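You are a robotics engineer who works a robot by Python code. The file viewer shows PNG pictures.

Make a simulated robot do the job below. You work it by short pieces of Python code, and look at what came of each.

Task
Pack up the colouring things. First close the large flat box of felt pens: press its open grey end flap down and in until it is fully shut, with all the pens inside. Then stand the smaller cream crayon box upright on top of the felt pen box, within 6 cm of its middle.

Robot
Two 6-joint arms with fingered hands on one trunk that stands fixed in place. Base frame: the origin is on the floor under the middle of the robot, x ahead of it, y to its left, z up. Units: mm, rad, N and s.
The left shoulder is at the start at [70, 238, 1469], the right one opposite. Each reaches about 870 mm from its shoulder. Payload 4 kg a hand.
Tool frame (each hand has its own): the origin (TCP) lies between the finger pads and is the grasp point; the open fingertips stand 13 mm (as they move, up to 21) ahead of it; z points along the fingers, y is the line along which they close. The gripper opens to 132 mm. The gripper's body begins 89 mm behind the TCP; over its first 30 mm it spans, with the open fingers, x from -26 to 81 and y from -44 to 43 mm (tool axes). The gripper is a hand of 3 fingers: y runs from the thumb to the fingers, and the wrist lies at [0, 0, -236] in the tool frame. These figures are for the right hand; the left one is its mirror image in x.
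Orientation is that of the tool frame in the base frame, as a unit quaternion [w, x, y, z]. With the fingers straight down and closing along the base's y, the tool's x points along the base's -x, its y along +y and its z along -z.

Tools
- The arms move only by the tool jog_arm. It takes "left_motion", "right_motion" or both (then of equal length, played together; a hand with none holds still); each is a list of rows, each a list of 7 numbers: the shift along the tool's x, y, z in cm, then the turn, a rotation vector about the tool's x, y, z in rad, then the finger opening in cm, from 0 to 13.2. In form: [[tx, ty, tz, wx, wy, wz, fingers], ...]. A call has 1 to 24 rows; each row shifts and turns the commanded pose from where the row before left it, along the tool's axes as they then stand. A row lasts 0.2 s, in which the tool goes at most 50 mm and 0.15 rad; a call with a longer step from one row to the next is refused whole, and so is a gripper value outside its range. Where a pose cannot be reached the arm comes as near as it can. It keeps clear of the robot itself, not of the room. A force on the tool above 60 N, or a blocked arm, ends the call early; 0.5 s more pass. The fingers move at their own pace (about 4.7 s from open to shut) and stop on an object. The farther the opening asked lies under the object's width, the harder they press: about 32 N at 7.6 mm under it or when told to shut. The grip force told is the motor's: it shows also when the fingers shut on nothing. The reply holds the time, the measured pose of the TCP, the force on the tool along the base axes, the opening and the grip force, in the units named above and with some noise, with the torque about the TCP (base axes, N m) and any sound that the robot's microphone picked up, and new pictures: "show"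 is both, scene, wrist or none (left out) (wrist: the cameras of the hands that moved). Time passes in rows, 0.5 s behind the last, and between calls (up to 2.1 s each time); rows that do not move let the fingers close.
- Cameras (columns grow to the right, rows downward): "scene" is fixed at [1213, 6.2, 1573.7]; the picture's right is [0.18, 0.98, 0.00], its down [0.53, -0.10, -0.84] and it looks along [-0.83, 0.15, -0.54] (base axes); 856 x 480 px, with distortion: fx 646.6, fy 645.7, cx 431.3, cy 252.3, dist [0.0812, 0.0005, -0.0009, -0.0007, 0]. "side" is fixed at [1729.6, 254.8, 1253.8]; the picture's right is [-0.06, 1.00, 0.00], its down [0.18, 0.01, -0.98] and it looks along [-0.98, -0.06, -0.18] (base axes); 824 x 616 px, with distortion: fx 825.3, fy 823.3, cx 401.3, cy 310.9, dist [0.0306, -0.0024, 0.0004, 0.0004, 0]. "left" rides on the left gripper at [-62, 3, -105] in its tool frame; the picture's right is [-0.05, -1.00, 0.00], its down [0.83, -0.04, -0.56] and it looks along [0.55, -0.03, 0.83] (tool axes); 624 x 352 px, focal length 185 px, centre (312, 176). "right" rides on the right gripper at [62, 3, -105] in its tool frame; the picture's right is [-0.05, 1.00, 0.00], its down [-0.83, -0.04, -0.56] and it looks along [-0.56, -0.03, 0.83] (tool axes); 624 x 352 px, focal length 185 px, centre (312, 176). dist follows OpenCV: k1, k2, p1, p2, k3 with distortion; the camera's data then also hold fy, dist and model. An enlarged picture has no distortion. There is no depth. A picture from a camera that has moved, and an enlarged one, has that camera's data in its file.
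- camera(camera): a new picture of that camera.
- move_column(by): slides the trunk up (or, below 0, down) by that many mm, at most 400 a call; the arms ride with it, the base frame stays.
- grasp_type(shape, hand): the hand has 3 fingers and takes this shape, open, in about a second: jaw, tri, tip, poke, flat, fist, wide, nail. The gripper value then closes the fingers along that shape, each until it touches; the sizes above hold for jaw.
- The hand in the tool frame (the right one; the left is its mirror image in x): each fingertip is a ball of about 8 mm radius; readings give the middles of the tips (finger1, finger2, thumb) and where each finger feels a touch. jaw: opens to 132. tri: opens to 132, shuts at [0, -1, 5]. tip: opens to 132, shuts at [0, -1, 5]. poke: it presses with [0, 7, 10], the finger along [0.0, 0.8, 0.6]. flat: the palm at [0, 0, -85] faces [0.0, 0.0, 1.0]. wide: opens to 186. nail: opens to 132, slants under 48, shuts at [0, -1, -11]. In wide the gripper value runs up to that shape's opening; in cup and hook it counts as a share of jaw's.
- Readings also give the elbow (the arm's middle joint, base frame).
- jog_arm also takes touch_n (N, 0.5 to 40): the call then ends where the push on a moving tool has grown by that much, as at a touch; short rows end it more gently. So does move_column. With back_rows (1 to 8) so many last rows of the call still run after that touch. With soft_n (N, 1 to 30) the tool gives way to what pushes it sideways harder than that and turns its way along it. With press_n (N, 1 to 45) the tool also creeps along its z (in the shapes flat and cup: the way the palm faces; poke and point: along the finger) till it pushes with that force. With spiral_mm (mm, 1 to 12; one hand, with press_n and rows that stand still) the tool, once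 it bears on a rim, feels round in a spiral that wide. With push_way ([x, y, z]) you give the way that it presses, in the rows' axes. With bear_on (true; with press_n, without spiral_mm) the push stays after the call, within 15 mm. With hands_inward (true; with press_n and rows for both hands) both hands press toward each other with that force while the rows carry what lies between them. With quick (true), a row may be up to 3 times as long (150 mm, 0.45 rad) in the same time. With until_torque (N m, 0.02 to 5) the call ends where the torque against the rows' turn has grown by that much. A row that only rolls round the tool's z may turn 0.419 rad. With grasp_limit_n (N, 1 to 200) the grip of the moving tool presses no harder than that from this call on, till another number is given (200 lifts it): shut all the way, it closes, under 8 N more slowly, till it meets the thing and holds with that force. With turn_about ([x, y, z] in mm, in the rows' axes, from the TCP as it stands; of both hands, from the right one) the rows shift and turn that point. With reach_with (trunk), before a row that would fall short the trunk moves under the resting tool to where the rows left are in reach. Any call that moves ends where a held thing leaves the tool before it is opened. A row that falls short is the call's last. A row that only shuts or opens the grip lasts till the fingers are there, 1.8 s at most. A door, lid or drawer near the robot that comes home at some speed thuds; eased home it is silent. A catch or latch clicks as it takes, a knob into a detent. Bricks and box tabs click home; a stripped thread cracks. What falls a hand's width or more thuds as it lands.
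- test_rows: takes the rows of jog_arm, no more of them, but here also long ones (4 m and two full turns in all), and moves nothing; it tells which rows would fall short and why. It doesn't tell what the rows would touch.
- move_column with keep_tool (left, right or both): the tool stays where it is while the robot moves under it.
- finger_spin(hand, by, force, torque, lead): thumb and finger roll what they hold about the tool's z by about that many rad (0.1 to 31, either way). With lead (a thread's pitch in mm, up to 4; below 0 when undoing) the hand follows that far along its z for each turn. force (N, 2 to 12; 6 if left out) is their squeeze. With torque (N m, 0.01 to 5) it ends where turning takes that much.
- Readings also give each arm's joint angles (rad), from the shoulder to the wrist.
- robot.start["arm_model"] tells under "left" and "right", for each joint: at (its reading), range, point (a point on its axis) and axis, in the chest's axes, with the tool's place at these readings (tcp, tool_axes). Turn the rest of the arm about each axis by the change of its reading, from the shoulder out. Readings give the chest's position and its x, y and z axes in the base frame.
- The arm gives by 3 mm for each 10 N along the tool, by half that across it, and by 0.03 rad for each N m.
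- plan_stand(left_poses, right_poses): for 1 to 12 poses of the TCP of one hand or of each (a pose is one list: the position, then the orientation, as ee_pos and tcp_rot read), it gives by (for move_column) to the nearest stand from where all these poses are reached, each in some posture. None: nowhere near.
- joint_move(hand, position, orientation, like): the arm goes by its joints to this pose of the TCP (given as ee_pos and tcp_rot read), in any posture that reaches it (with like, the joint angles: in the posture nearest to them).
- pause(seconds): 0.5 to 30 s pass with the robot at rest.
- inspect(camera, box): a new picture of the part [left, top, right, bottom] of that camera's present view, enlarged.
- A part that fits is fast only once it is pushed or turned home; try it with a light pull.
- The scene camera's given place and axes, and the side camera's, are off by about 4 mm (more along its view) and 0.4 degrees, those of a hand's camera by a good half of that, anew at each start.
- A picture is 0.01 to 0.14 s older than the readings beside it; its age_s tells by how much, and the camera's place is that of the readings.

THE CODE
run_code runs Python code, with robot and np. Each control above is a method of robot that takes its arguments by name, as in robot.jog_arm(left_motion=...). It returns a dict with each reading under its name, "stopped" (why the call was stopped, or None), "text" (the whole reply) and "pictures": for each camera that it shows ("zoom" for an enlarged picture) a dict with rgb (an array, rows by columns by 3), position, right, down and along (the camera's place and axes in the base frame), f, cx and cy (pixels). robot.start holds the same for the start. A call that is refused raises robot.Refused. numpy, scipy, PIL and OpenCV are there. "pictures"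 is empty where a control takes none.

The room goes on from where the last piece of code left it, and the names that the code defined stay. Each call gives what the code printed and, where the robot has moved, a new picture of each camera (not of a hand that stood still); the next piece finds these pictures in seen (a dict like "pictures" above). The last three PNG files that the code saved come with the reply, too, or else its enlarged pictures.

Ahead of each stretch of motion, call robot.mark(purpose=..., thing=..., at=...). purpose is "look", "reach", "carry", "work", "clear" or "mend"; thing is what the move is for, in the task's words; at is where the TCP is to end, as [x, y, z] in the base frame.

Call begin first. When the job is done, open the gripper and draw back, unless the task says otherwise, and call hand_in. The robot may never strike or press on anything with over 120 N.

Request:
begin()

```text
The code runs in /workdir/runs/start0.
time: 0.0
left_ee_pos: [405.0, 472.4, 1180.2]
left_tcp_rot: [0.0, -0.001, 1.0, -0.002]
left_contact_force: [-0.3, -0.1, 0.8]
left_torque: [0.01, 0.02, 0.02]
left_opening: 131.8
left_finger_force: 0.0
left_shape: jaw
left_fingertips: [[-12.2, 73.4, 5.6], [12.1, 74.2, 4.2], [0.4, -74.9, 4.0]]
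left_joint angles: [-0.108, 1.506, 0.0, 1.941, -1.67, 1.494, -1.199]
left_elbow: [97.4, 556.5, 1445.8]
right_ee_pos: [657.3, -235.6, 1159.5]
right_tcp_rot: [-0.001, 0.001, 1.0, -0.001]
right_contact_force: [0.6, -0.4, 0.6]
right_torque: [0.02, -0.01, 0.01]
right_opening: 131.9
right_finger_force: 0.0
right_shape: jaw
right_fingertips: [[11.9, 73.8, 4.4], [-12.5, 73.8, 5.3], [-1.0, -75.5, 3.8]]
right_joint angles: [0.956, 0.0, 0.0, 0.997, 0.0, -1.951, -1.571]
right_elbow: [346.3, -236.6, 1309.7]
trunk travel left (down, up): [-914.0, 26.0]
chest position: [3.8, 1.8, 1468.7]
chest axes: [[1.0, 0.0, -0.0028], [0.0, 1.0, -0.0011], [0.0028, 0.0011, 1.0]]
at 0 s; pictures: scene, right, left, side
```

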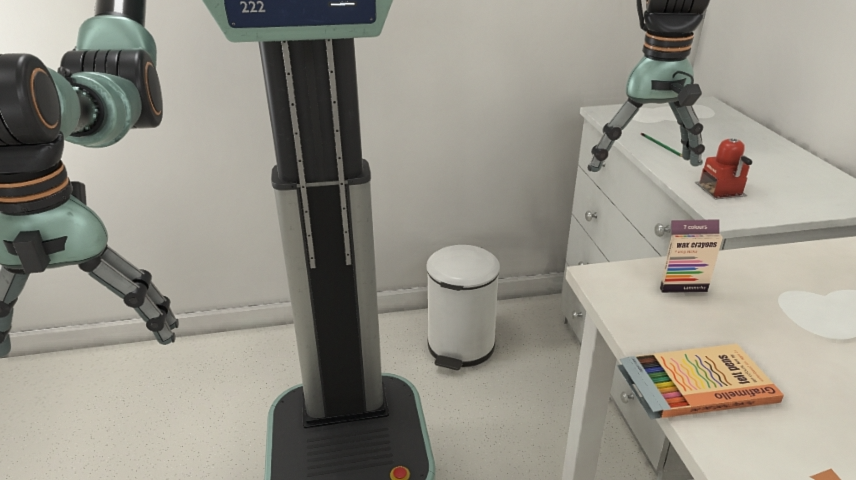

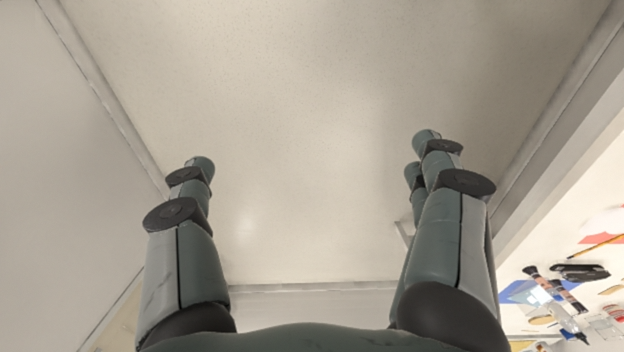

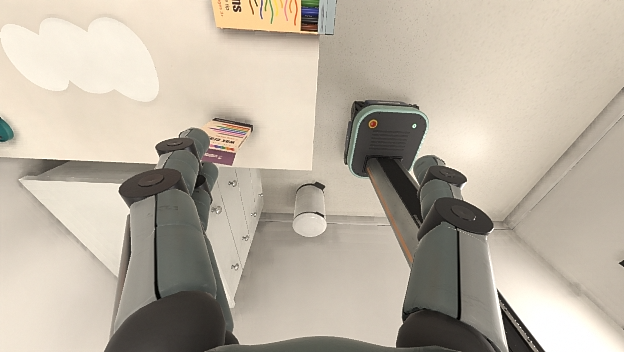

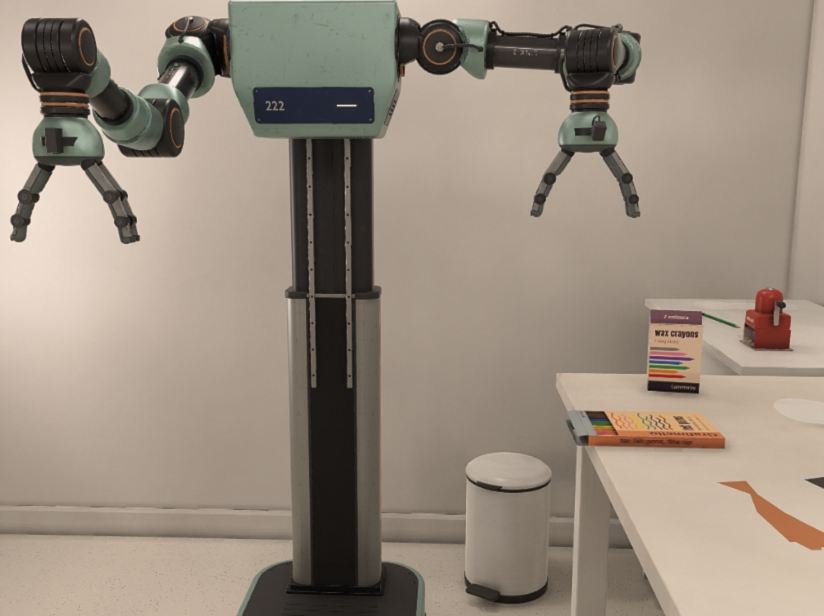

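```python
from PIL import Image
import json
def save(p,name): Image.fromarray(p['rgb']).save(name)
print(robot.start.keys())
z1=robot.inspect(camera='scene',box=[600,320,800,440])['pictures']['zoom']; save(z1,'z1.png')
z2=robot.inspect(camera='side',box=[555,385,735,475])['pictures']['zoom']; save(z2,'z2.png')
z3=robot.inspect(camera='left',box=[200,0,360,60])['pictures']['zoom']; save(z3,'z3.png')
for z in (z1,z2,z3): print({k:(v if k!='rgb' else v.shape) for k,v in z.items()})
print(robot.start['arm_model'])
for k,z in robot.start['pictures'].items(): print(k,{k:(v if k!='rgb' else v.shape) for k,v in z.items()})
```

```text
dict_keys(['stopped', 'text', 'time', 'left_ee_pos', 'left_tcp_rot', 'left_contact_force', 'left_torque', 'left_opening', 'left_finger_force', 'left_shape', 'left_fingertips', 'left_joint angles', 'left_elbow', 'right_ee_pos', 'right_tcp_rot', 'right_contact_force', 'right_torque', 'right_opening', 'right_finger_force', 'right_shape', 'right_fingertips', 'right_joint angles', 'right_elbow', 'trunk travel left (down, up)', 'chest position', 'chest axes', 'pictures', 'arm_model'])
{'position': array([1213. ,    6.2, 1573.7]), 'right': array([0.1806, 0.9836, 0.    ]), 'down': array([ 0.5273, -0.0968, -0.8441]), 'along': array([-0.8302,  0.1525, -0.5362]), 'f': 2588.8, 'cx': -626.4, 'cy': -265.6, 'age_s': 0.057, 'rgb': (479, 856, 3)}
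{'position': array([1729.6,  254.8, 1253.8]), 'right': array([-0.0564,  0.9984,  0.    ]), 'down': array([ 0.1802,  0.0102, -0.9836]), 'along': array([-0.982 , -0.0555, -0.1805]), 'f': 3808.3, 'cx': -707.4, 'cy': -242.4, 'age_s': 0.078, 'rgb': (613, 824, 3)}
{'position': array([ 466.5,  476.1, 1283.8]), 'right': array([ 0.05  , -0.9987,  0.0011]), 'down': array([-0.8294, -0.0408,  0.5573]), 'along': array([-0.5565, -0.0288, -0.8304]), 'f': 721.5, 'cx': 436.8, 'cy': 686.4, 'age_s': 0.039, 'rgb': (352, 624, 3)}
{'left': {'at': [-0.10769, 1.5057, 0.0, 1.9415, -1.6708, 1.49313, -1.19939], 'range': [[-1.15192, 2.96706], [-0.40143, 2.56563], [0.0, 0.0], [0.03491, 2.51327], [-2.86234, 2.86234], [-2.00713, 2.00713], [-3.00197, 3.00197]], 'point': [[65.9, 166.2, 0.8], [65.9, 236.0, 0.9], [65.3, 332.0, -5.2], [93.5, 555.9, -22.6], [197.9, 547.3, -33.0], [397.3, 469.7, -49.1], [397.5, 469.8, -104.1]], 'axis': [[0.0, -1.0, -0.0011], [0.9945, 0.0001, -0.1047], [0.0, 0.0, 0.0], [-0.1045, -0.0639, -0.9925], [-0.9294, 0.3615, 0.0746], [0.3626, 0.9319, 0.0025], [-0.0037, -0.0012, 1.0]], 'slides': [False, False, False, False, False, False, False], 'tcp': [398.2, 470.0, -285.4], 'tool_axes': [[-1.0, -0.0003, -0.0037], [-0.0003, 1.0, 0.0012], [0.0037, 0.0012, -1.0]]}, 'right': {'at': [0.95679, 0.0, 0.0, 0.99623, -0.00035, -1.95128, -1.57132], 'range': [[-1.15192, 2.96706], [-0.40143, 2.56563], [0.0, 0.0], [0.03491, 2.51327], [-2.86234, 2.86234], [-2.00713, 2.00713], [-3.00197, 3.00197]], 'point': [[65.9, -169.5, 0.4], [65.9, -239.3, 0.4], [144.7, -239.3, -54.8], [345.6, -239.2, -159.1], [450.4, -239.2, -148.9], [649.2, -239.3, -68.4], [649.5, -239.2, -123.4]], 'axis': [[0.0, -1.0, -0.0011], [-0.5739, 0.0009, -0.8189], [0.0, 0.0, 0.0], [0.0, -1.0, -0.0011], [0.9268, -0.0005, 0.3755], [-0.0002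, -1.0, -0.0008], [0.0045, 0.0008, -1.0]], 'slides': [False, False, False, False, False, False, False], 'tcp': [650.3, -239.1, -304.7], 'tool_axes': [[-1.0, -0.0004, -0.0045], [-0.0004, 1.0, 0.0008], [0.0045, 0.0008, -1.0]]}}
scene {'position': array([1213. ,    6.2, 1573.7]), 'right': array([0.1806, 0.9836, 0.    ]), 'down': array([ 0.5273, -0.0968, -0.8441]), 'along': array([-0.8302,  0.1525, -0.5362]), 'f': 646.6, 'cx': 431.3, 'cy': 252.3, 'fy': 645.7, 'dist': array([ 0.0812,  0.0005, -0.0009, -0.0007,  0.    ]), 'model': 'radial', 'age_s': 0.057, 'rgb': (480, 856, 3)}
right {'position': array([ 594.4, -232.5, 1264.5]), 'right': array([ 5.190e-02,  9.987e-01, -7.000e-04]), 'down': array([ 0.8304, -0.0428,  0.5556]), 'along': array([ 0.5548, -0.0294, -0.8315]), 'f': 185.0, 'cx': 312.0, 'cy': 176.0, 'age_s': 0.024, 'rgb': (352, 624, 3)}
left {'position': array([ 466.5,  476.1, 1283.8]), 'right': array([ 0.05  , -0.9987,  0.0011]), 'down': array([-0.8294, -0.0408,  0.5573]), 'along': array([-0.5565, -0.0288, -0.8304]), 'f': 185.0, 'cx': 312.0, 'cy': 176.0, 'age_s': 0.039, 'rgb': (352, 624, 3)}
side {'position': array([1729.6,  254.8, 1253.8]), 'right': array([-0.0564,  0.9984,  0.    ]), 'down': array([ 0.1802,  0.0102, -0.9836]), 'along': array([-0.982 , -0.0555, -0.1805]), 'f': 825.3, 'cx': 401.3, 'cy': 310.9, 'fy': 823.3, 'dist': array([ 0.0306, -0.0024,  0.0004,  0.0004,  0.    ]), 'model': 'radial', 'age_s': 0.078, 'rgb': (616, 824, 3)}
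at 0 s; pictures: z1.png, z2.png, z3.png
```

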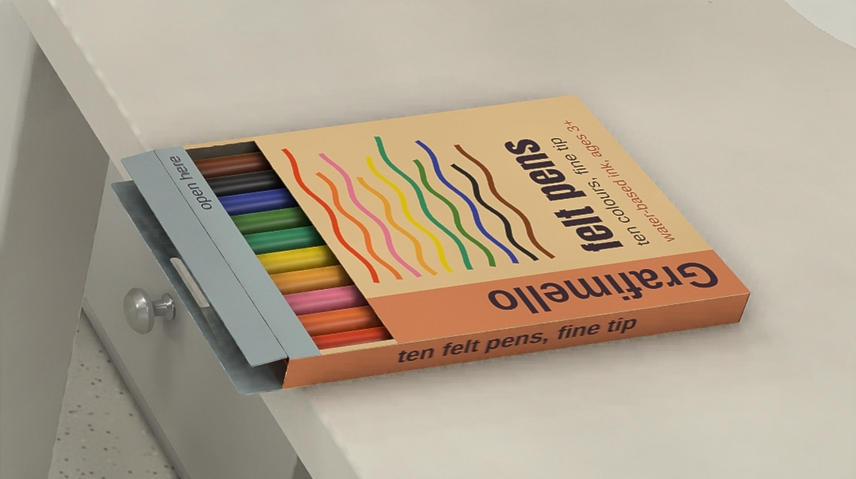

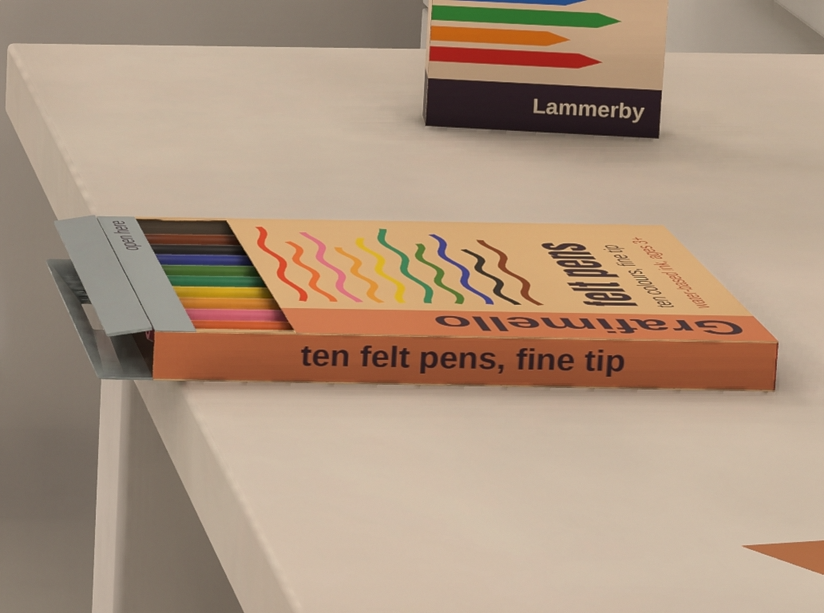

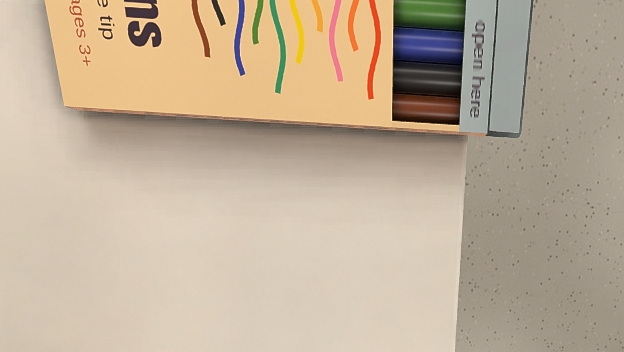

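```python
z4=robot.inspect(camera='scene',box=[605,345,705,425])['pictures']['zoom']; save(z4,'z4.png')
z5=robot.inspect(camera='side',box=[558,400,628,455])['pictures']['zoom']; save(z5,'z5.png')
z6=robot.inspect(camera='scene',box=[630,205,760,305])['pictures']['zoom']; save(z6,'z6.png')
for z in (z4,z5,z6): print({k:(v if k!='rgb' else v.shape) for k,v in z.items()})
```

```text
{'position': array([1213. ,    6.2, 1573.7]), 'right': array([0.1806, 0.9836, 0.    ]), 'down': array([ 0.5273, -0.0968, -0.8441]), 'along': array([-0.8302,  0.1525, -0.5362]), 'f': 3889.9, 'cx': -900.7, 'cy': -550.8, 'age_s': 0.057, 'rgb': (479, 856, 3)}
{'position': array([1729.6,  254.8, 1253.8]), 'right': array([-0.0564,  0.9984,  0.    ]), 'down': array([ 0.1802,  0.0102, -0.9836]), 'along': array([-0.982 , -0.0555, -0.1805]), 'f': 9190.7, 'cx': -1717.1, 'cy': -991.2, 'age_s': 0.078, 'rgb': (613, 824, 3)}
{'position': array([1213. ,    6.2, 1573.7]), 'right': array([0.1806, 0.9836, 0.    ]), 'down': array([ 0.5273, -0.0968, -0.8441]), 'along': array([-0.8302,  0.1525, -0.5362]), 'f': 3117.8, 'cx': -825.2, 'cy': 226.2, 'age_s': 0.057, 'rgb': (479, 856, 3)}
at 0 s; pictures: z4.png, z5.png, z6.png
```

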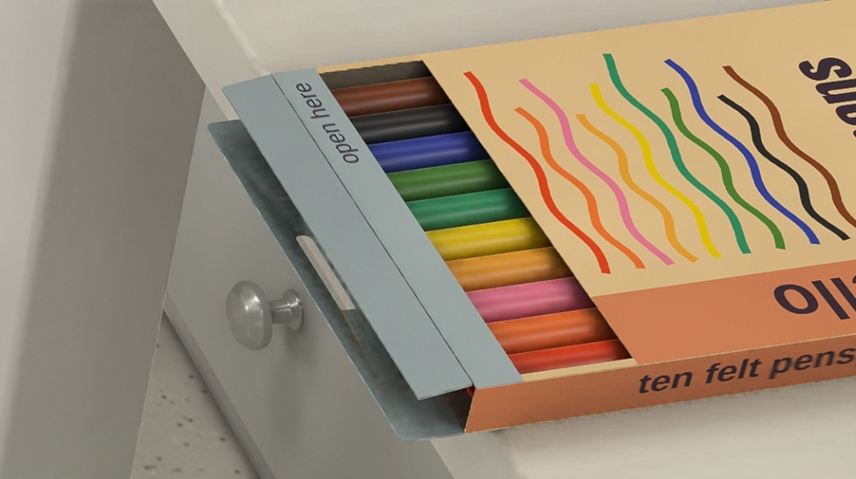

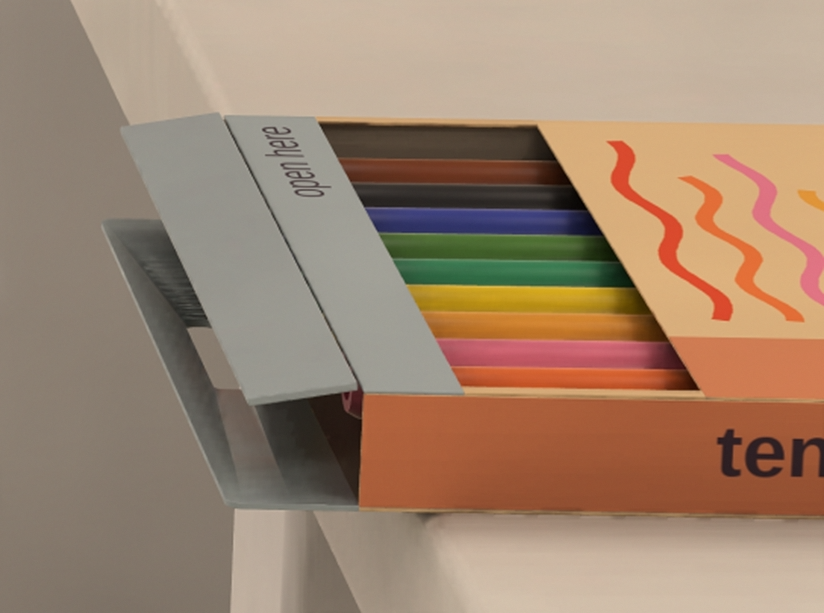

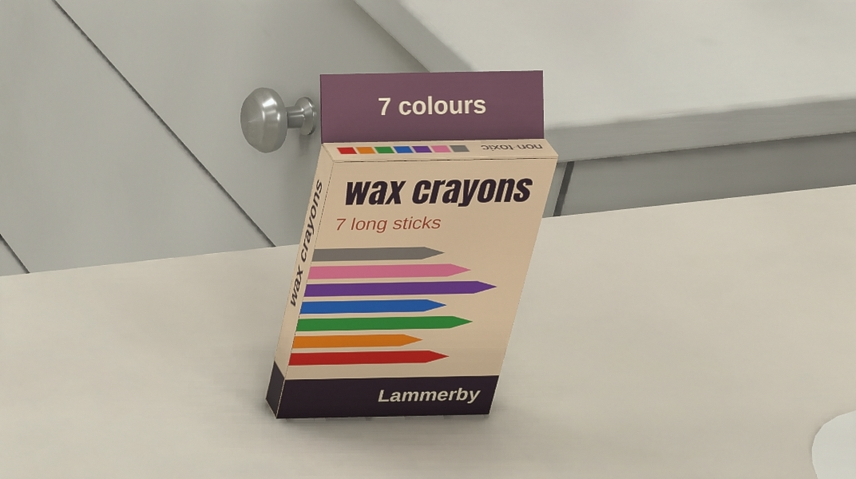

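```python
z7=robot.inspect(camera='side',box=[610,300,745,400])['pictures']['zoom']; save(z7,'z7.png')
z8=robot.inspect(camera='left',box=[180,105,290,175])['pictures']['zoom']; save(z8,'z8.png')
z9=robot.inspect(camera='right',box=[470,170,624,352])['pictures']['zoom']; save(z9,'z9.png')
for z in (z7,z8,z9): print({k:(v if k!='rgb' else v.shape) for k,v in z.items()})
```

```text
{'position': array([1729.6,  254.8, 1253.8]), 'right': array([-0.0564,  0.9984,  0.    ]), 'down': array([ 0.1802,  0.0102, -0.9836]), 'along': array([-0.982 , -0.0555, -0.1805]), 'f': 5060.2, 'cx': -1273.9, 'cy': 66.9, 'age_s': 0.078, 'rgb': (613, 824, 3)}
{'position': array([ 466.5,  476.1, 1283.8]), 'right': array([ 0.05  , -0.9987,  0.0011]), 'down': array([-0.8294, -0.0408,  0.5573]), 'along': array([-0.5565, -0.0288, -0.8304]), 'f': 930.3, 'cx': 699.2, 'cy': 357.0, 'age_s': 0.039, 'rgb': (352, 624, 3)}
{'position': array([ 594.4, -232.5, 1264.5]), 'right': array([ 5.190e-02,  9.987e-01, -7.000e-04]), 'down': array([ 0.8304, -0.0428,  0.5556]), 'along': array([ 0.5548, -0.0294, -0.8315]), 'f': 357.8, 'cx': 20.6, 'cy': 11.6, 'age_s': 0.024, 'rgb': (352, 624, 3)}
at 0 s; pictures: z7.png, z8.png, z9.png
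```

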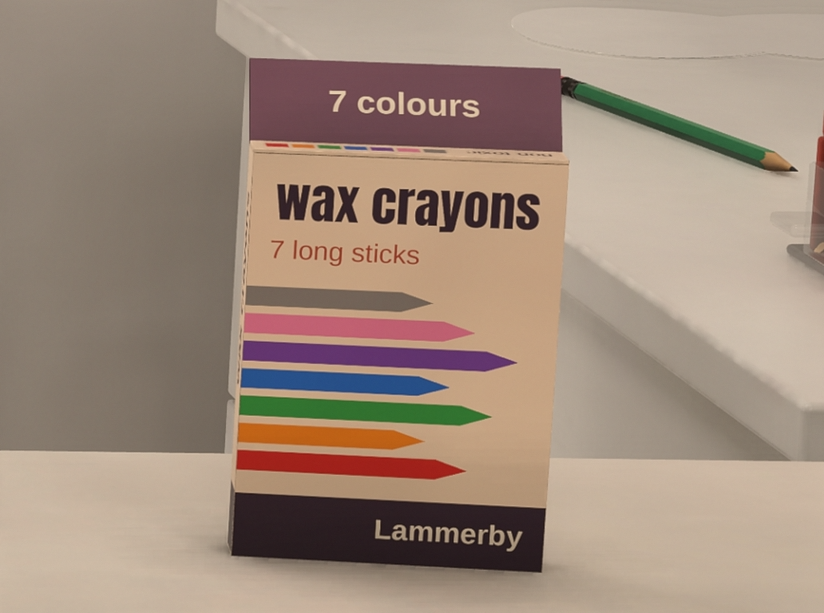

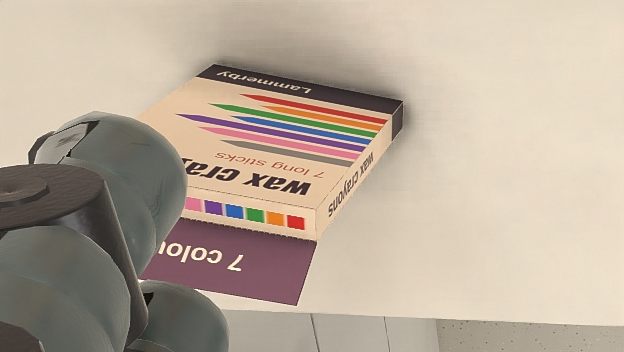

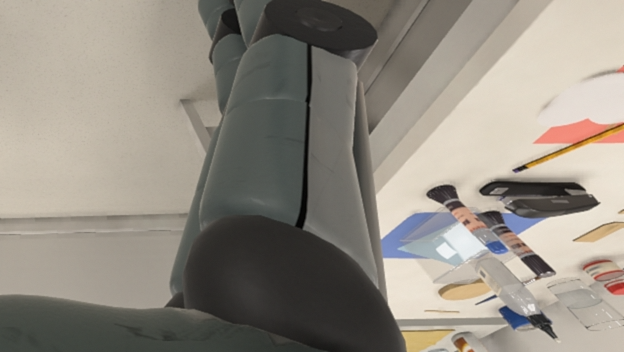

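```python
np.set_printoptions(precision=1,suppress=True,linewidth=150)
def ray(p,u,v):
    d=np.array(p['along'])+np.array(p['right'])*(u-p['cx'])/p['f']+np.array(p['down'])*(v-p['cy'])/p.get('fy',p['f'])
    return np.array(p['position'],float),d/np.linalg.norm(d)
def tri(*obs):
    A=np.zeros((3,3));b=np.zeros(3);R=[ray(*o) for o in obs]
    for o,d in R:
        M=np.eye(3)-np.outer(d,d);A+=M;b+=M@o
    x=np.linalg.solve(A,b)
    return x,np.array([np.linalg.norm(np.cross(x-o,d)) for o,d in R])
def onz(p,u,v,z):
    o,d=ray(p,u,v);return o+d*(z-o[2])/d[2]
def proj(p,X):
    d=np.array(X)-p['position'];w=d@p['along']
    return np.array([p['cx']+p['f']*(d@p['right'])/w,p['cy']+p['f']*(d@p['down'])/w])
pts={
'hinge near(+x) top':[(z1,289,358),(z2,155,332)],
'hinge near top b':[(z4,472,388),(z5,363,393)],
'hinge far top':[(z4,272,73),(z5,225,115),(z3,488,133)],
'mouth near bot':[(z4,465,432),(z5,359,508)],
'flap near tip':[(z4,419,398),(z5,249,403)],
'flap far tip':[(z4,222,88),(z5,121,129),(z3,520,133)],
'tab near':[(z4,402,441),(z5,228,506)],
'tab far':[(z4,207,125),(z5,102,221)],
'end near top':[(z1,750,292),(z2,778,341)],
'end near bot':[(z1,741,321),(z2,776,390)],
'end far top':[(z1,577,95),(z2,665,225),(z3,64,106)],
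'cr front bot L':[(z6,277,418),(z7,232,555),(z8,403,102)],
'cr front bot R':[(z6,490,414),(z7,542,572),(z8,214,64)],
'cr front top L':[(z6,333,160),(z7,253,152),(z8,316,210)],
'cr front top R':[(z6,558,157),(z7,569,162)],
'cr back top L':[(z6,323,143),(z7,250,140),(z8,317,240)],
'cr tab top L':[(z6,320,74),(z7,249,58),(z8,297,305)],
'cr tab top R':[(z6,543,70),(z7,561,68)],
}
P={}
for k,o in pts.items():
    P[k],e=tri(*o);print(k,P[k],e, tri(*o[:2])[0])
```

```text
hinge near(+x) top [609.  455.5 873.9] [1.7 1.7] [609.  455.5 873.9]
hinge near top b [609.3 455.  874.1] [1.3 1.3] [609.3 455.  874.1]
hinge far top [494.1 454.9 874.8] [2.2 1.3 1.1] [495.2 455.1 875.3]
mouth near bot [610.1 455.3 859.4] [1.7 1.7] [610.1 455.3 859.4]
flap near tip [609.  441.2 872.6] [1.7 1.7] [609.  441.2 872.6]
flap far tip [495.  440.5 872.8] [2.2 1.2 1.3] [496.3 440.7 873.3]
tab near [609.9 439.  859.2] [1.7 1.7] [609.9 439.  859.2]
tab far [495.8 438.8 859.9] [1.7 1.7] [495.8 438.8 859.9]
end near top [610.1 640.7 875.2] [1.7 1.7] [610.1 640.7 875.2]
end near bot [610.3 641.4 860. ] [2. 2.] [610.3 641.4 860. ]
end far top [493.8 641.8 874.8] [1.5 1.9 0.6] [495.6 640.7 875.6]
cr front bot L [318.2 605.9 857.9] [2.4 2.2 1.1] [324.3 603.5 860.5]
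cr front bot R [331.6 688.7 858.4] [2.2 2.4 1.1] [337.  686.  860.6]
cr front top L [317.3 605.8 974.8] [1.6 2.2 1.2] [321.8 603.5 976.2]
cr front top R [335.8 685.8 977.1] [1.2 1.2] [335.8 685.8 977.1]
cr back top L [305.9 607.4 975.8] [1.8 2.  1.1] [311.4 604.9 977.5]
cr tab top L [290.6 609.8 996.6] [1.8 2.3 1.4] [296.4 607.1 998.3]
cr tab top R [309.1 690.1 998.6] [1.3 1.3] [309.1 690.1 998.6]
at 0 s; pictures: none, as the robot has not moved
```

```python
za=robot.inspect(camera='side',box=[570,425,600,448])['pictures']['zoom']; save(za,'za.png')
zb=robot.inspect(camera='scene',box=[630,385,680,422])['pictures']['zoom']; save(zb,'zb.png')
zc=robot.inspect(camera='left',box=[285,0,350,40])['pictures']['zoom']; save(zc,'zc.png')
for z in (za,zb,zc): print({k:(v if k!='rgb' else v.shape) for k,v in z.items() if k in('f','cx','cy')})
def onx(p,u,v,x):
    o,d=ray(p,u,v);return o+d*(x-o[0])/d[0]
for x in (600,590,581,570): print(onx(z5,343,402,x))
print('pink',onz(z4,530,297,869),'red',onz(z4,570,358,869),'brown',onz(z4,390,95,869))
print('table edge',onz(z3,466,140,859),onz(z3,457,340,859),onz(z1,355,478,859),onz(z1,35,0,859))
```

```text
{'f': 12924.5, 'cx': -2457.4, 'cy': -1659.6}
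{'f': 8403.3, 'cx': -2442.4, 'cy': -1704.5}
{'f': 1628.0, 'cx': 263.6, 'cy': 1548.8}
[600.  453.1 868.9]
[590.  454.9 865.5]
[581.  456.5 862.4]
[570.  458.4 858.7]
pink [578.1 488.8 869. ] red [599.3 488.3 869. ] brown [501.6 488.4 869. ]
table edge [491.5 463.1 859. ] [405.8 461.7 859. ] [652.9 462.9 859. ] [375.3 458.2 859. ]
at 0 s; pictures: za.png, zb.png, zc.png
```

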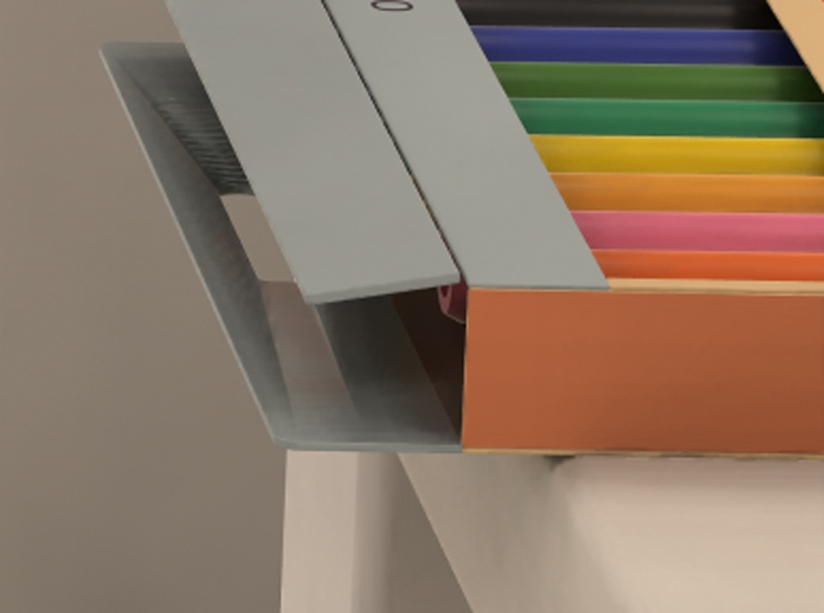

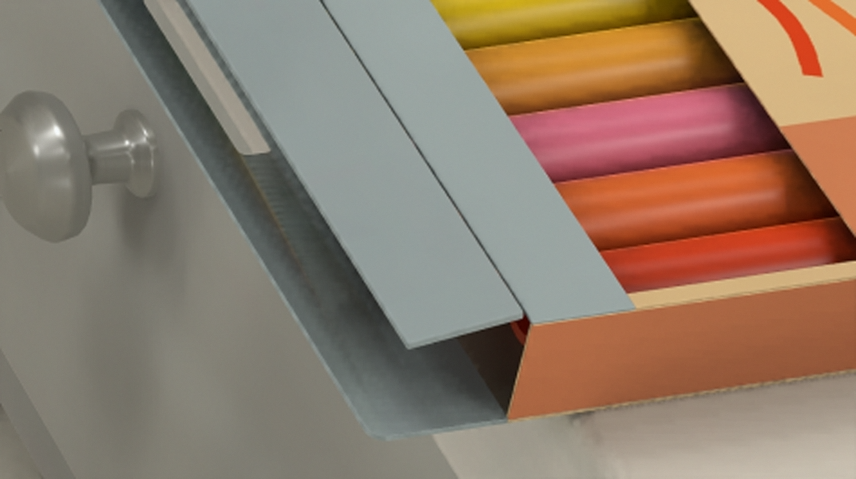

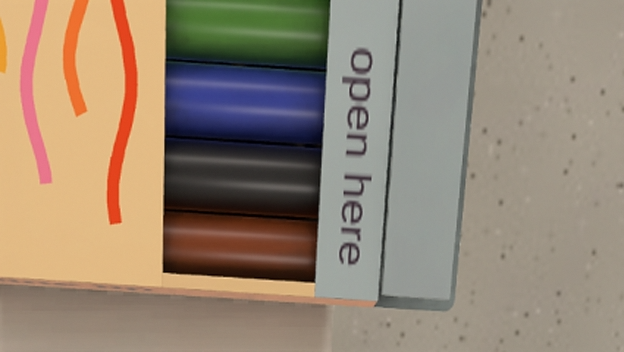

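```python
from scipy.spatial.transform import Rotation as Ro, Slerp
from scipy.optimize import least_squares
def q2R(q): return Ro.from_quat([q[1],q[2],q[3],q[0]]).as_matrix()
def R2q(R):
    q=Ro.from_matrix(R).as_quat();return [float(q[3]),float(q[0]),float(q[1]),float(q[2])]
Rx=lambda a:Ro.from_euler('x',a,degrees=True).as_matrix()
Ry=lambda a:Ro.from_euler('y',a,degrees=True).as_matrix()
Rz=lambda a:Ro.from_euler('z',a,degrees=True).as_matrix()
R0=np.diag([-1.,1,-1])
M=robot.start['arm_model']['left']
def fk(q,dz=0):
    R=np.eye(3);t=np.zeros(3);pts=[]
    for i in range(7):
        a=np.array(M['axis'][i]);p=np.array(M['point'][i])
        pts.append(R@p+t)
        if np.linalg.norm(a)<.5: continue
        Ri=Ro.from_rotvec(a/np.linalg.norm(a)*(q[i]-M['at'][i])).as_matrix()
        t=R@(p-Ri@p)+t;R=R@Ri
    c=np.array(robot.start['chest position'])+[0,0,dz]
    return R@np.array(M['tcp'])+t+c,R@np.array(M['tool_axes']).T,np.array(pts)+c
rg=np.array(M['range']);idx=[0,1,3,4,5,6]
def ik(p,R,q0,dz):
    def f(x):
        q=np.zeros(7);q[idx]=x;pp,RR,_=fk(q,dz)
        return np.r_[pp-p,300*Ro.from_matrix(RR@R.T).as_rotvec()]
    s=least_squares(f,np.clip(np.array(q0)[idx],rg[idx,0]+1e-4,rg[idx,1]-1e-4),bounds=(rg[idx,0],rg[idx,1]))
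    q=np.zeros(7);q[idx]=s.x;return q,np.linalg.norm(s.fun)
Rf=Rx(10)@R0
def Rgrasp(yaw,tilt): return Rz(-yaw)@Rx(90-tilt)@Rz(90)@R0
print(Rgrasp(9.2,30).round(2).tolist())
for dz in(-100,-150,-200,-250):
    q=robot.start['left_joint angles'];print('dz',dz)
    for nm,p,R in [('flap',[552,479,888],Rf),('pre',[305,560,980],Rgrasp(9.2,30)),('grasp',[318,640,930],Rgrasp(9.2,30)),('place',[552,552,946],Rgrasp(9.2,30))]:
        q,e=ik(np.array(p),R,q,dz);pt=fk(q,dz)[2];print('  ',nm,np.round(q,2).tolist(),round(e,1),'elbow',pt[3],'wrist',pt[5])
print(robot.plan_stand(left_poses=[[552,479,888]+R2q(Rf),[318,640,930]+R2q(Rgrasp(9.2,30)),[552,552,946]+R2q(Rgrasp(9.2,30))])['text'])
```

```text
[[-0.08, -0.99, 0.14], [-0.49, 0.16, 0.85], [-0.87, 0.0, -0.5]]
dz -100
   flap [0.48, 0.46, 0.0, 1.12, -2.86, 1.59, -1.77] 17.3 elbow [ 230.6  379.2 1129.3] wrist [ 539.1  452.  1124.6]
   pre [-1.15, 2.12, 0.0, 2.2, -2.61, 1.51, 1.44] 26.4 elbow [ 233.7  511.8 1410.6] wrist [ 268.7  373.9 1127.4]
   grasp [-1.15, 1.88, 0.0, 1.95, -2.8, 1.31, 1.23] 41.4 elbow [ 169.8  543.6 1382. ] wrist [ 269.3  457.7 1093.6]
   place [-1.15, 2.57, 0.0, 1.7, -2.19, 0.9, 1.25] 104.5 elbow [ 327.3  412.3 1452.5] wrist [ 448.4  406.6 1159.7]
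dz -150
   flap [0.51, 0.48, 0.0, 1.23, -2.86, 1.73, -1.76] 11.0 elbow [ 234.6  385.6 1085.9] wrist [ 543.4  446.8 1123. ]
   pre [-1.08, 2.12, 0.0, 2.27, -2.56, 1.61, 1.42] 0.0 elbow [ 232.1  510.6 1372.9] wrist [ 272.2  358.  1098.1]
   grasp [-1.15, 1.97, 0.0, 1.99, -2.72, 1.4, 1.28] 4.9 elbow [ 196.7  532.6 1344. ] wrist [ 283.6  440.3 1053.6]
   place [-1.15, 2.57, 0.0, 1.68, -2.2, 0.94, 1.24] 79.7 elbow [ 327.3  412.3 1402.5] wrist [ 453.2  410.  1111.7]
dz -200
   flap [0.55, 0.5, 0.0, 1.32, -2.86, 1.86, -1.75] 6.1 elbow [ 243.6  390.9 1046.1] wrist [ 547.   442.7 1121.8]
   pre [-0.71, 1.57, 0.0, 2.37, -2.83, 1.9, 0.83] 6.0 elbow [  92.5  558.4 1250.6] wrist [ 276.8  353.6 1094. ]
   grasp [-0.82, 1.61, 0.0, 2.07, -2.86, 1.59, 0.86] 10.1 elbow [  99.3  558.1 1256.5] wrist [ 293.8  432.6 1040.1]
   place [-1.05, 2.57, 0.0, 1.72, -2.15, 0.99, 1.16] 66.7 elbow [ 318.   412.2 1377.1] wrist [ 461.4  402.5 1094.6]
dz -250
   flap [0.62, 0.51, 0.0, 1.37, -2.86, 1.99, -1.75] 3.1 elbow [ 256.   395.6 1009.7] wrist [ 549.3  440.3 1121.1]
   pre [-0.56, 1.61, 0.0, 2.42, -2.71, 2.01, 0.78] 23.5 elbow [ 101.2  558.2 1213.8] wrist [ 291.9  340.6 1084.4]
   grasp [-0.68, 1.57, 0.0, 2.12, -2.83, 1.73, 0.73] 34.0 elbow [  93.1  558.4 1201.3] wrist [ 315.7  419.4 1023.6]
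   place [0.06, 1.06, 0.0, 1.98, -2.86, 1.68, -0.07] 125.4 elbow [ 108.8  518.4 1066.6] wrist [ 407.4  433.8 1131.2]
by: -100.0
at 0 s; pictures: scene, side
```

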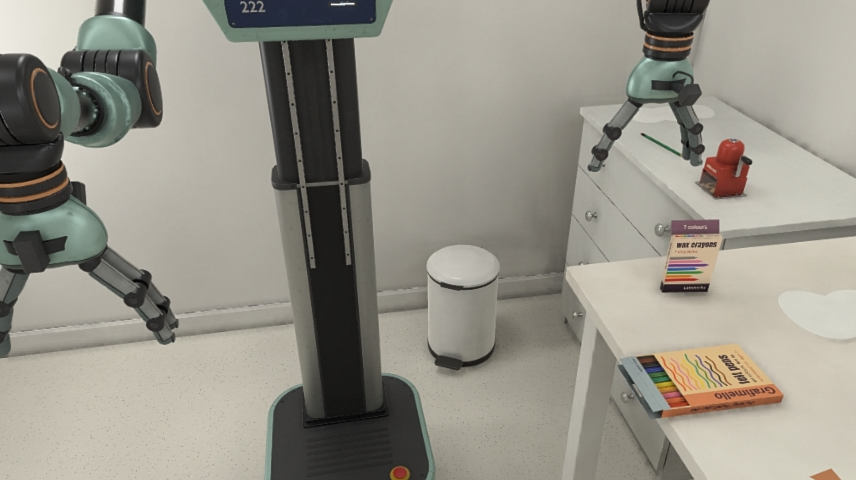

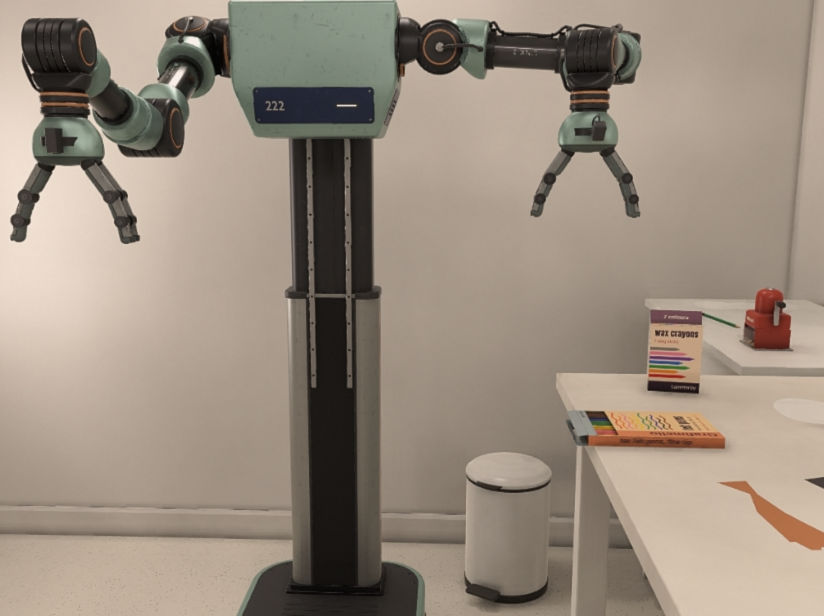

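```python
def marg(q): return float(np.min(np.minimum(q[idx]-rg[idx,0],rg[idx,1]-q[idx])))
qs=robot.start['left_joint angles']
for dz in(-100,-150,-200,-240):
    print('dz',dz)
    for t in (4,6,8):
      for ty in (0,10):
        q,e=ik(np.array([552,502,888]),Ry(ty)@Rx(t)@R0,qs,dz);print('  flap',t,ty,np.round(q,2).tolist(),round(e,1),round(marg(q),2))
    for tilt in (35,45,55):
        q,e=ik(np.array([316,632,925]),Rgrasp(9.2,tilt),qs,dz);print('  grasp',tilt,np.round(q,2).tolist(),round(e,1),round(marg(q),2))
        for yaw in (45,70,90):
            q2,e=ik(np.array([545,545,941]),Rgrasp(yaw,tilt),q,dz);print('     place',yaw,np.round(q2,2).tolist(),round(e,1),round(marg(q2),2))
```

```text
dz -100
  flap 4 0 [0.58, 0.48, 0.0, 0.93, -2.81, 1.56, -1.85] 0.0 0.05
  flap 4 10 [0.7, 0.47, 0.0, 0.75, -2.86, 1.63, -1.91] 21.7 0.0
  flap 6 0 [0.57, 0.47, 0.0, 0.96, -2.85, 1.56, -1.84] 0.0 0.01
  flap 6 10 [0.66, 0.47, 0.0, 0.82, -2.86, 1.64, -1.89] 27.5 0.0
  flap 8 0 [0.55, 0.47, 0.0, 1.0, -2.86, 1.56, -1.82] 5.3 0.0
  flap 8 10 [0.63, 0.47, 0.0, 0.88, -2.86, 1.65, -1.88] 33.7 0.0
  grasp 35 [-1.15, 1.89, 0.0, 1.95, -2.76, 1.24, 1.23] 32.0 0.0
     place 45 [-1.15, 2.39, 0.0, 1.8, -2.86, 0.84, 1.21] 56.5 0.0
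     place 70 [-0.2, 0.83, 0.0, 1.61, -2.86, 0.57, -0.86] 9.6 0.0
     place 90 [-0.23, 0.95, 0.0, 1.48, -1.99, 0.34, -1.79] 0.0 0.87
  grasp 45 [-0.68, 1.27, 0.0, 1.9, -2.86, 1.32, 0.53] 8.9 0.0
     place 45 [-0.01, 0.77, 0.0, 1.64, -2.86, 1.09, -0.66] 41.1 0.0
     place 70 [-0.12, 0.84, 0.0, 1.62, -2.69, 0.78, -1.01] 0.0 0.17
     place 90 [-0.14, 0.96, 0.0, 1.49, -2.09, 0.6, -1.68] 0.0 0.77
  grasp 55 [-0.84, 1.57, 0.0, 1.86, -2.56, 1.07, 0.69] 3.3 0.3
     place 45 [-1.15, 2.43, 0.0, 1.64, -2.47, 0.45, 0.89] 22.2 0.0
     place 70 [-1.15, 2.32, 0.0, 1.57, -2.86, 0.24, 0.78] 19.7 0.0
     place 90 [-1.15, 2.18, 0.0, 1.5, -1.3, -0.16, -1.23] 11.2 0.0
dz -150
  flap 4 0 [0.58, 0.52, 0.0, 1.08, -2.77, 1.7, -1.82] 0.0 0.09
  flap 4 10 [0.71, 0.49, 0.0, 0.88, -2.86, 1.78, -1.89] 15.3 0.0
  flap 6 0 [0.57, 0.51, 0.0, 1.1, -2.82, 1.7, -1.81] 0.0 0.05
  flap 6 10 [0.68, 0.49, 0.0, 0.94, -2.86, 1.78, -1.88] 21.3 0.0
  flap 8 0 [0.56, 0.5, 0.0, 1.12, -2.86, 1.7, -1.8] 0.0 0.01
  flap 8 10 [0.64, 0.5, 0.0, 1.0, -2.86, 1.79, -1.86] 27.5 0.0
  grasp 35 [-1.1, 1.92, 0.0, 2.0, -2.71, 1.35, 1.21] 0.0 0.05
     place 45 [-1.15, 2.45, 0.0, 1.81, -2.81, 0.9, 1.23] 15.1 0.0
     place 70 [-0.25, 0.99, 0.0, 1.75, -2.86, 0.66, -0.69] 4.9 0.0
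     place 90 [-0.34, 1.15, 0.0, 1.62, -2.13, 0.29, -1.42] 0.0 0.73
  grasp 45 [-0.8, 1.57, 0.0, 1.98, -2.7, 1.33, 0.77] 13.0 0.16
     place 45 [-1.12, 2.45, 0.0, 1.74, -2.66, 0.69, 1.09] 0.0 0.03
     place 70 [-0.89, 2.06, 0.0, 1.77, -2.86, 0.42, 0.49] 29.4 0.0
     place 90 [-0.22, 1.14, 0.0, 1.61, -2.06, 0.59, -1.51] 0.0 0.81
  grasp 55 [-0.72, 1.57, 0.0, 1.9, -2.49, 1.23, 0.61] 31.5 0.38
     place 45 [-1.06, 2.42, 0.0, 1.67, -2.33, 0.48, 0.73] 0.0 0.09
     place 70 [-0.99, 2.19, 0.0, 1.66, -2.7, 0.28, 0.47] 0.0 0.16
     place 90 [-0.97, 2.09, 0.0, 1.56, -2.15, -0.01, -0.48] 0.0 0.18
dz -200
  flap 4 0 [0.61, 0.56, 0.0, 1.18, -2.74, 1.83, -1.8] 0.0 0.12
  flap 4 10 [0.74, 0.51, 0.0, 0.98, -2.86, 1.91, -1.88] 11.3 0.0
  flap 6 0 [0.6, 0.55, 0.0, 1.2, -2.79, 1.83, -1.79] 0.0 0.08
  flap 6 10 [0.71, 0.51, 0.0, 1.04, -2.86, 1.92, -1.87] 17.2 0.0
  flap 8 0 [0.59, 0.53, 0.0, 1.23, -2.83, 1.83, -1.79] 0.0 0.03
  flap 8 10 [0.68, 0.52, 0.0, 1.09, -2.86, 1.92, -1.86] 23.4 0.0
  grasp 35 [-0.77, 1.57, 0.0, 2.08, -2.81, 1.57, 0.8] 17.4 0.05
     place 45 [-1.03, 2.41, 0.0, 1.87, -2.76, 0.93, 1.12] 0.0 0.1
     place 70 [-0.33, 1.22, 0.0, 1.87, -2.86, 0.7, -0.44] 0.0 0.0
     place 90 [-0.58, 1.54, 0.0, 1.71, -2.86, 0.14, -0.31] 5.0 0.0
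  grasp 45 [-0.68, 1.57, 0.0, 2.03, -2.63, 1.48, 0.68] 38.3 0.24
     place 45 [-0.94, 2.36, 0.0, 1.83, -2.55, 0.72, 0.86] 0.0 0.2
     place 70 [-0.76, 1.95, 0.0, 1.83, -2.82, 0.48, 0.33] 0.0 0.04
     place 90 [-0.58, 1.67, 0.0, 1.7, -2.05, 0.24, -0.98] 0.0 0.57
  grasp 55 [-0.58, 1.57, 0.0, 1.93, -2.4, 1.39, 0.52] 54.9 0.46
     place 45 [-0.88, 2.35, 0.0, 1.75, -2.17, 0.55, 0.48] 0.0 0.22
     place 70 [-0.76, 2.06, 0.0, 1.74, -2.23, 0.38, -0.12] 0.0 0.39
     place 90 [-0.71, 1.93, 0.0, 1.64, -1.47, 0.24, -1.3] 0.0 0.45
dz -240
  flap 4 0 [0.65, 0.58, 0.0, 1.24, -2.73, 1.92, -1.79] 0.0 0.08
  flap 4 10 [0.78, 0.52, 0.0, 1.04, -2.86, 2.01, -1.88] 9.8 0.0
  flap 6 0 [0.64, 0.57, 0.0, 1.26, -2.77, 1.93, -1.79] 0.0 0.08
  flap 6 10 [0.75, 0.53, 0.0, 1.09, -2.86, 2.01, -1.87] 15.7 0.0
  flap 8 0 [0.63, 0.55, 0.0, 1.28, -2.81, 1.93, -1.79] 0.0 0.05
  flap 8 10 [0.72, 0.53, 0.0, 1.14, -2.86, 2.01, -1.86] 21.8 0.0
  grasp 35 [-0.67, 1.57, 0.0, 2.12, -2.76, 1.67, 0.73] 36.2 0.1
     place 45 [-0.88, 2.33, 0.0, 1.94, -2.7, 0.95, 0.95] 0.0 0.16
     place 70 [-0.46, 1.54, 0.0, 1.93, -2.86, 0.68, -0.1] 5.2 0.0
     place 90 [-0.5, 1.57, 0.0, 1.71, -2.42, 0.19, -0.71] 25.6 0.44
  grasp 45 [-0.56, 1.57, 0.0, 2.06, -2.56, 1.59, 0.61] 55.2 0.3
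     place 45 [-0.78, 2.29, 0.0, 1.89, -2.45, 0.76, 0.67] 0.0 0.28
     place 70 [-0.46, 1.7, 0.0, 1.88, -2.47, 0.64, -0.27] 0.0 0.39
     place 90 [-0.37, 1.57, 0.0, 1.71, -1.87, 0.45, -1.24] 14.4 0.78
  grasp 55 [-0.44, 1.57, 0.0, 1.95, -2.33, 1.52, 0.44] 69.7 0.49
     place 45 [-0.74, 2.29, 0.0, 1.79, -2.05, 0.62, 0.3] 0.0 0.27
     place 70 [-0.57, 1.96, 0.0, 1.79, -2.03, 0.52, -0.42] 0.0 0.58
     place 90 [-0.46, 1.78, 0.0, 1.69, -1.57, 0.49, -1.33] 0.0 0.69
at 0 s; pictures: none, as the robot has not moved
```

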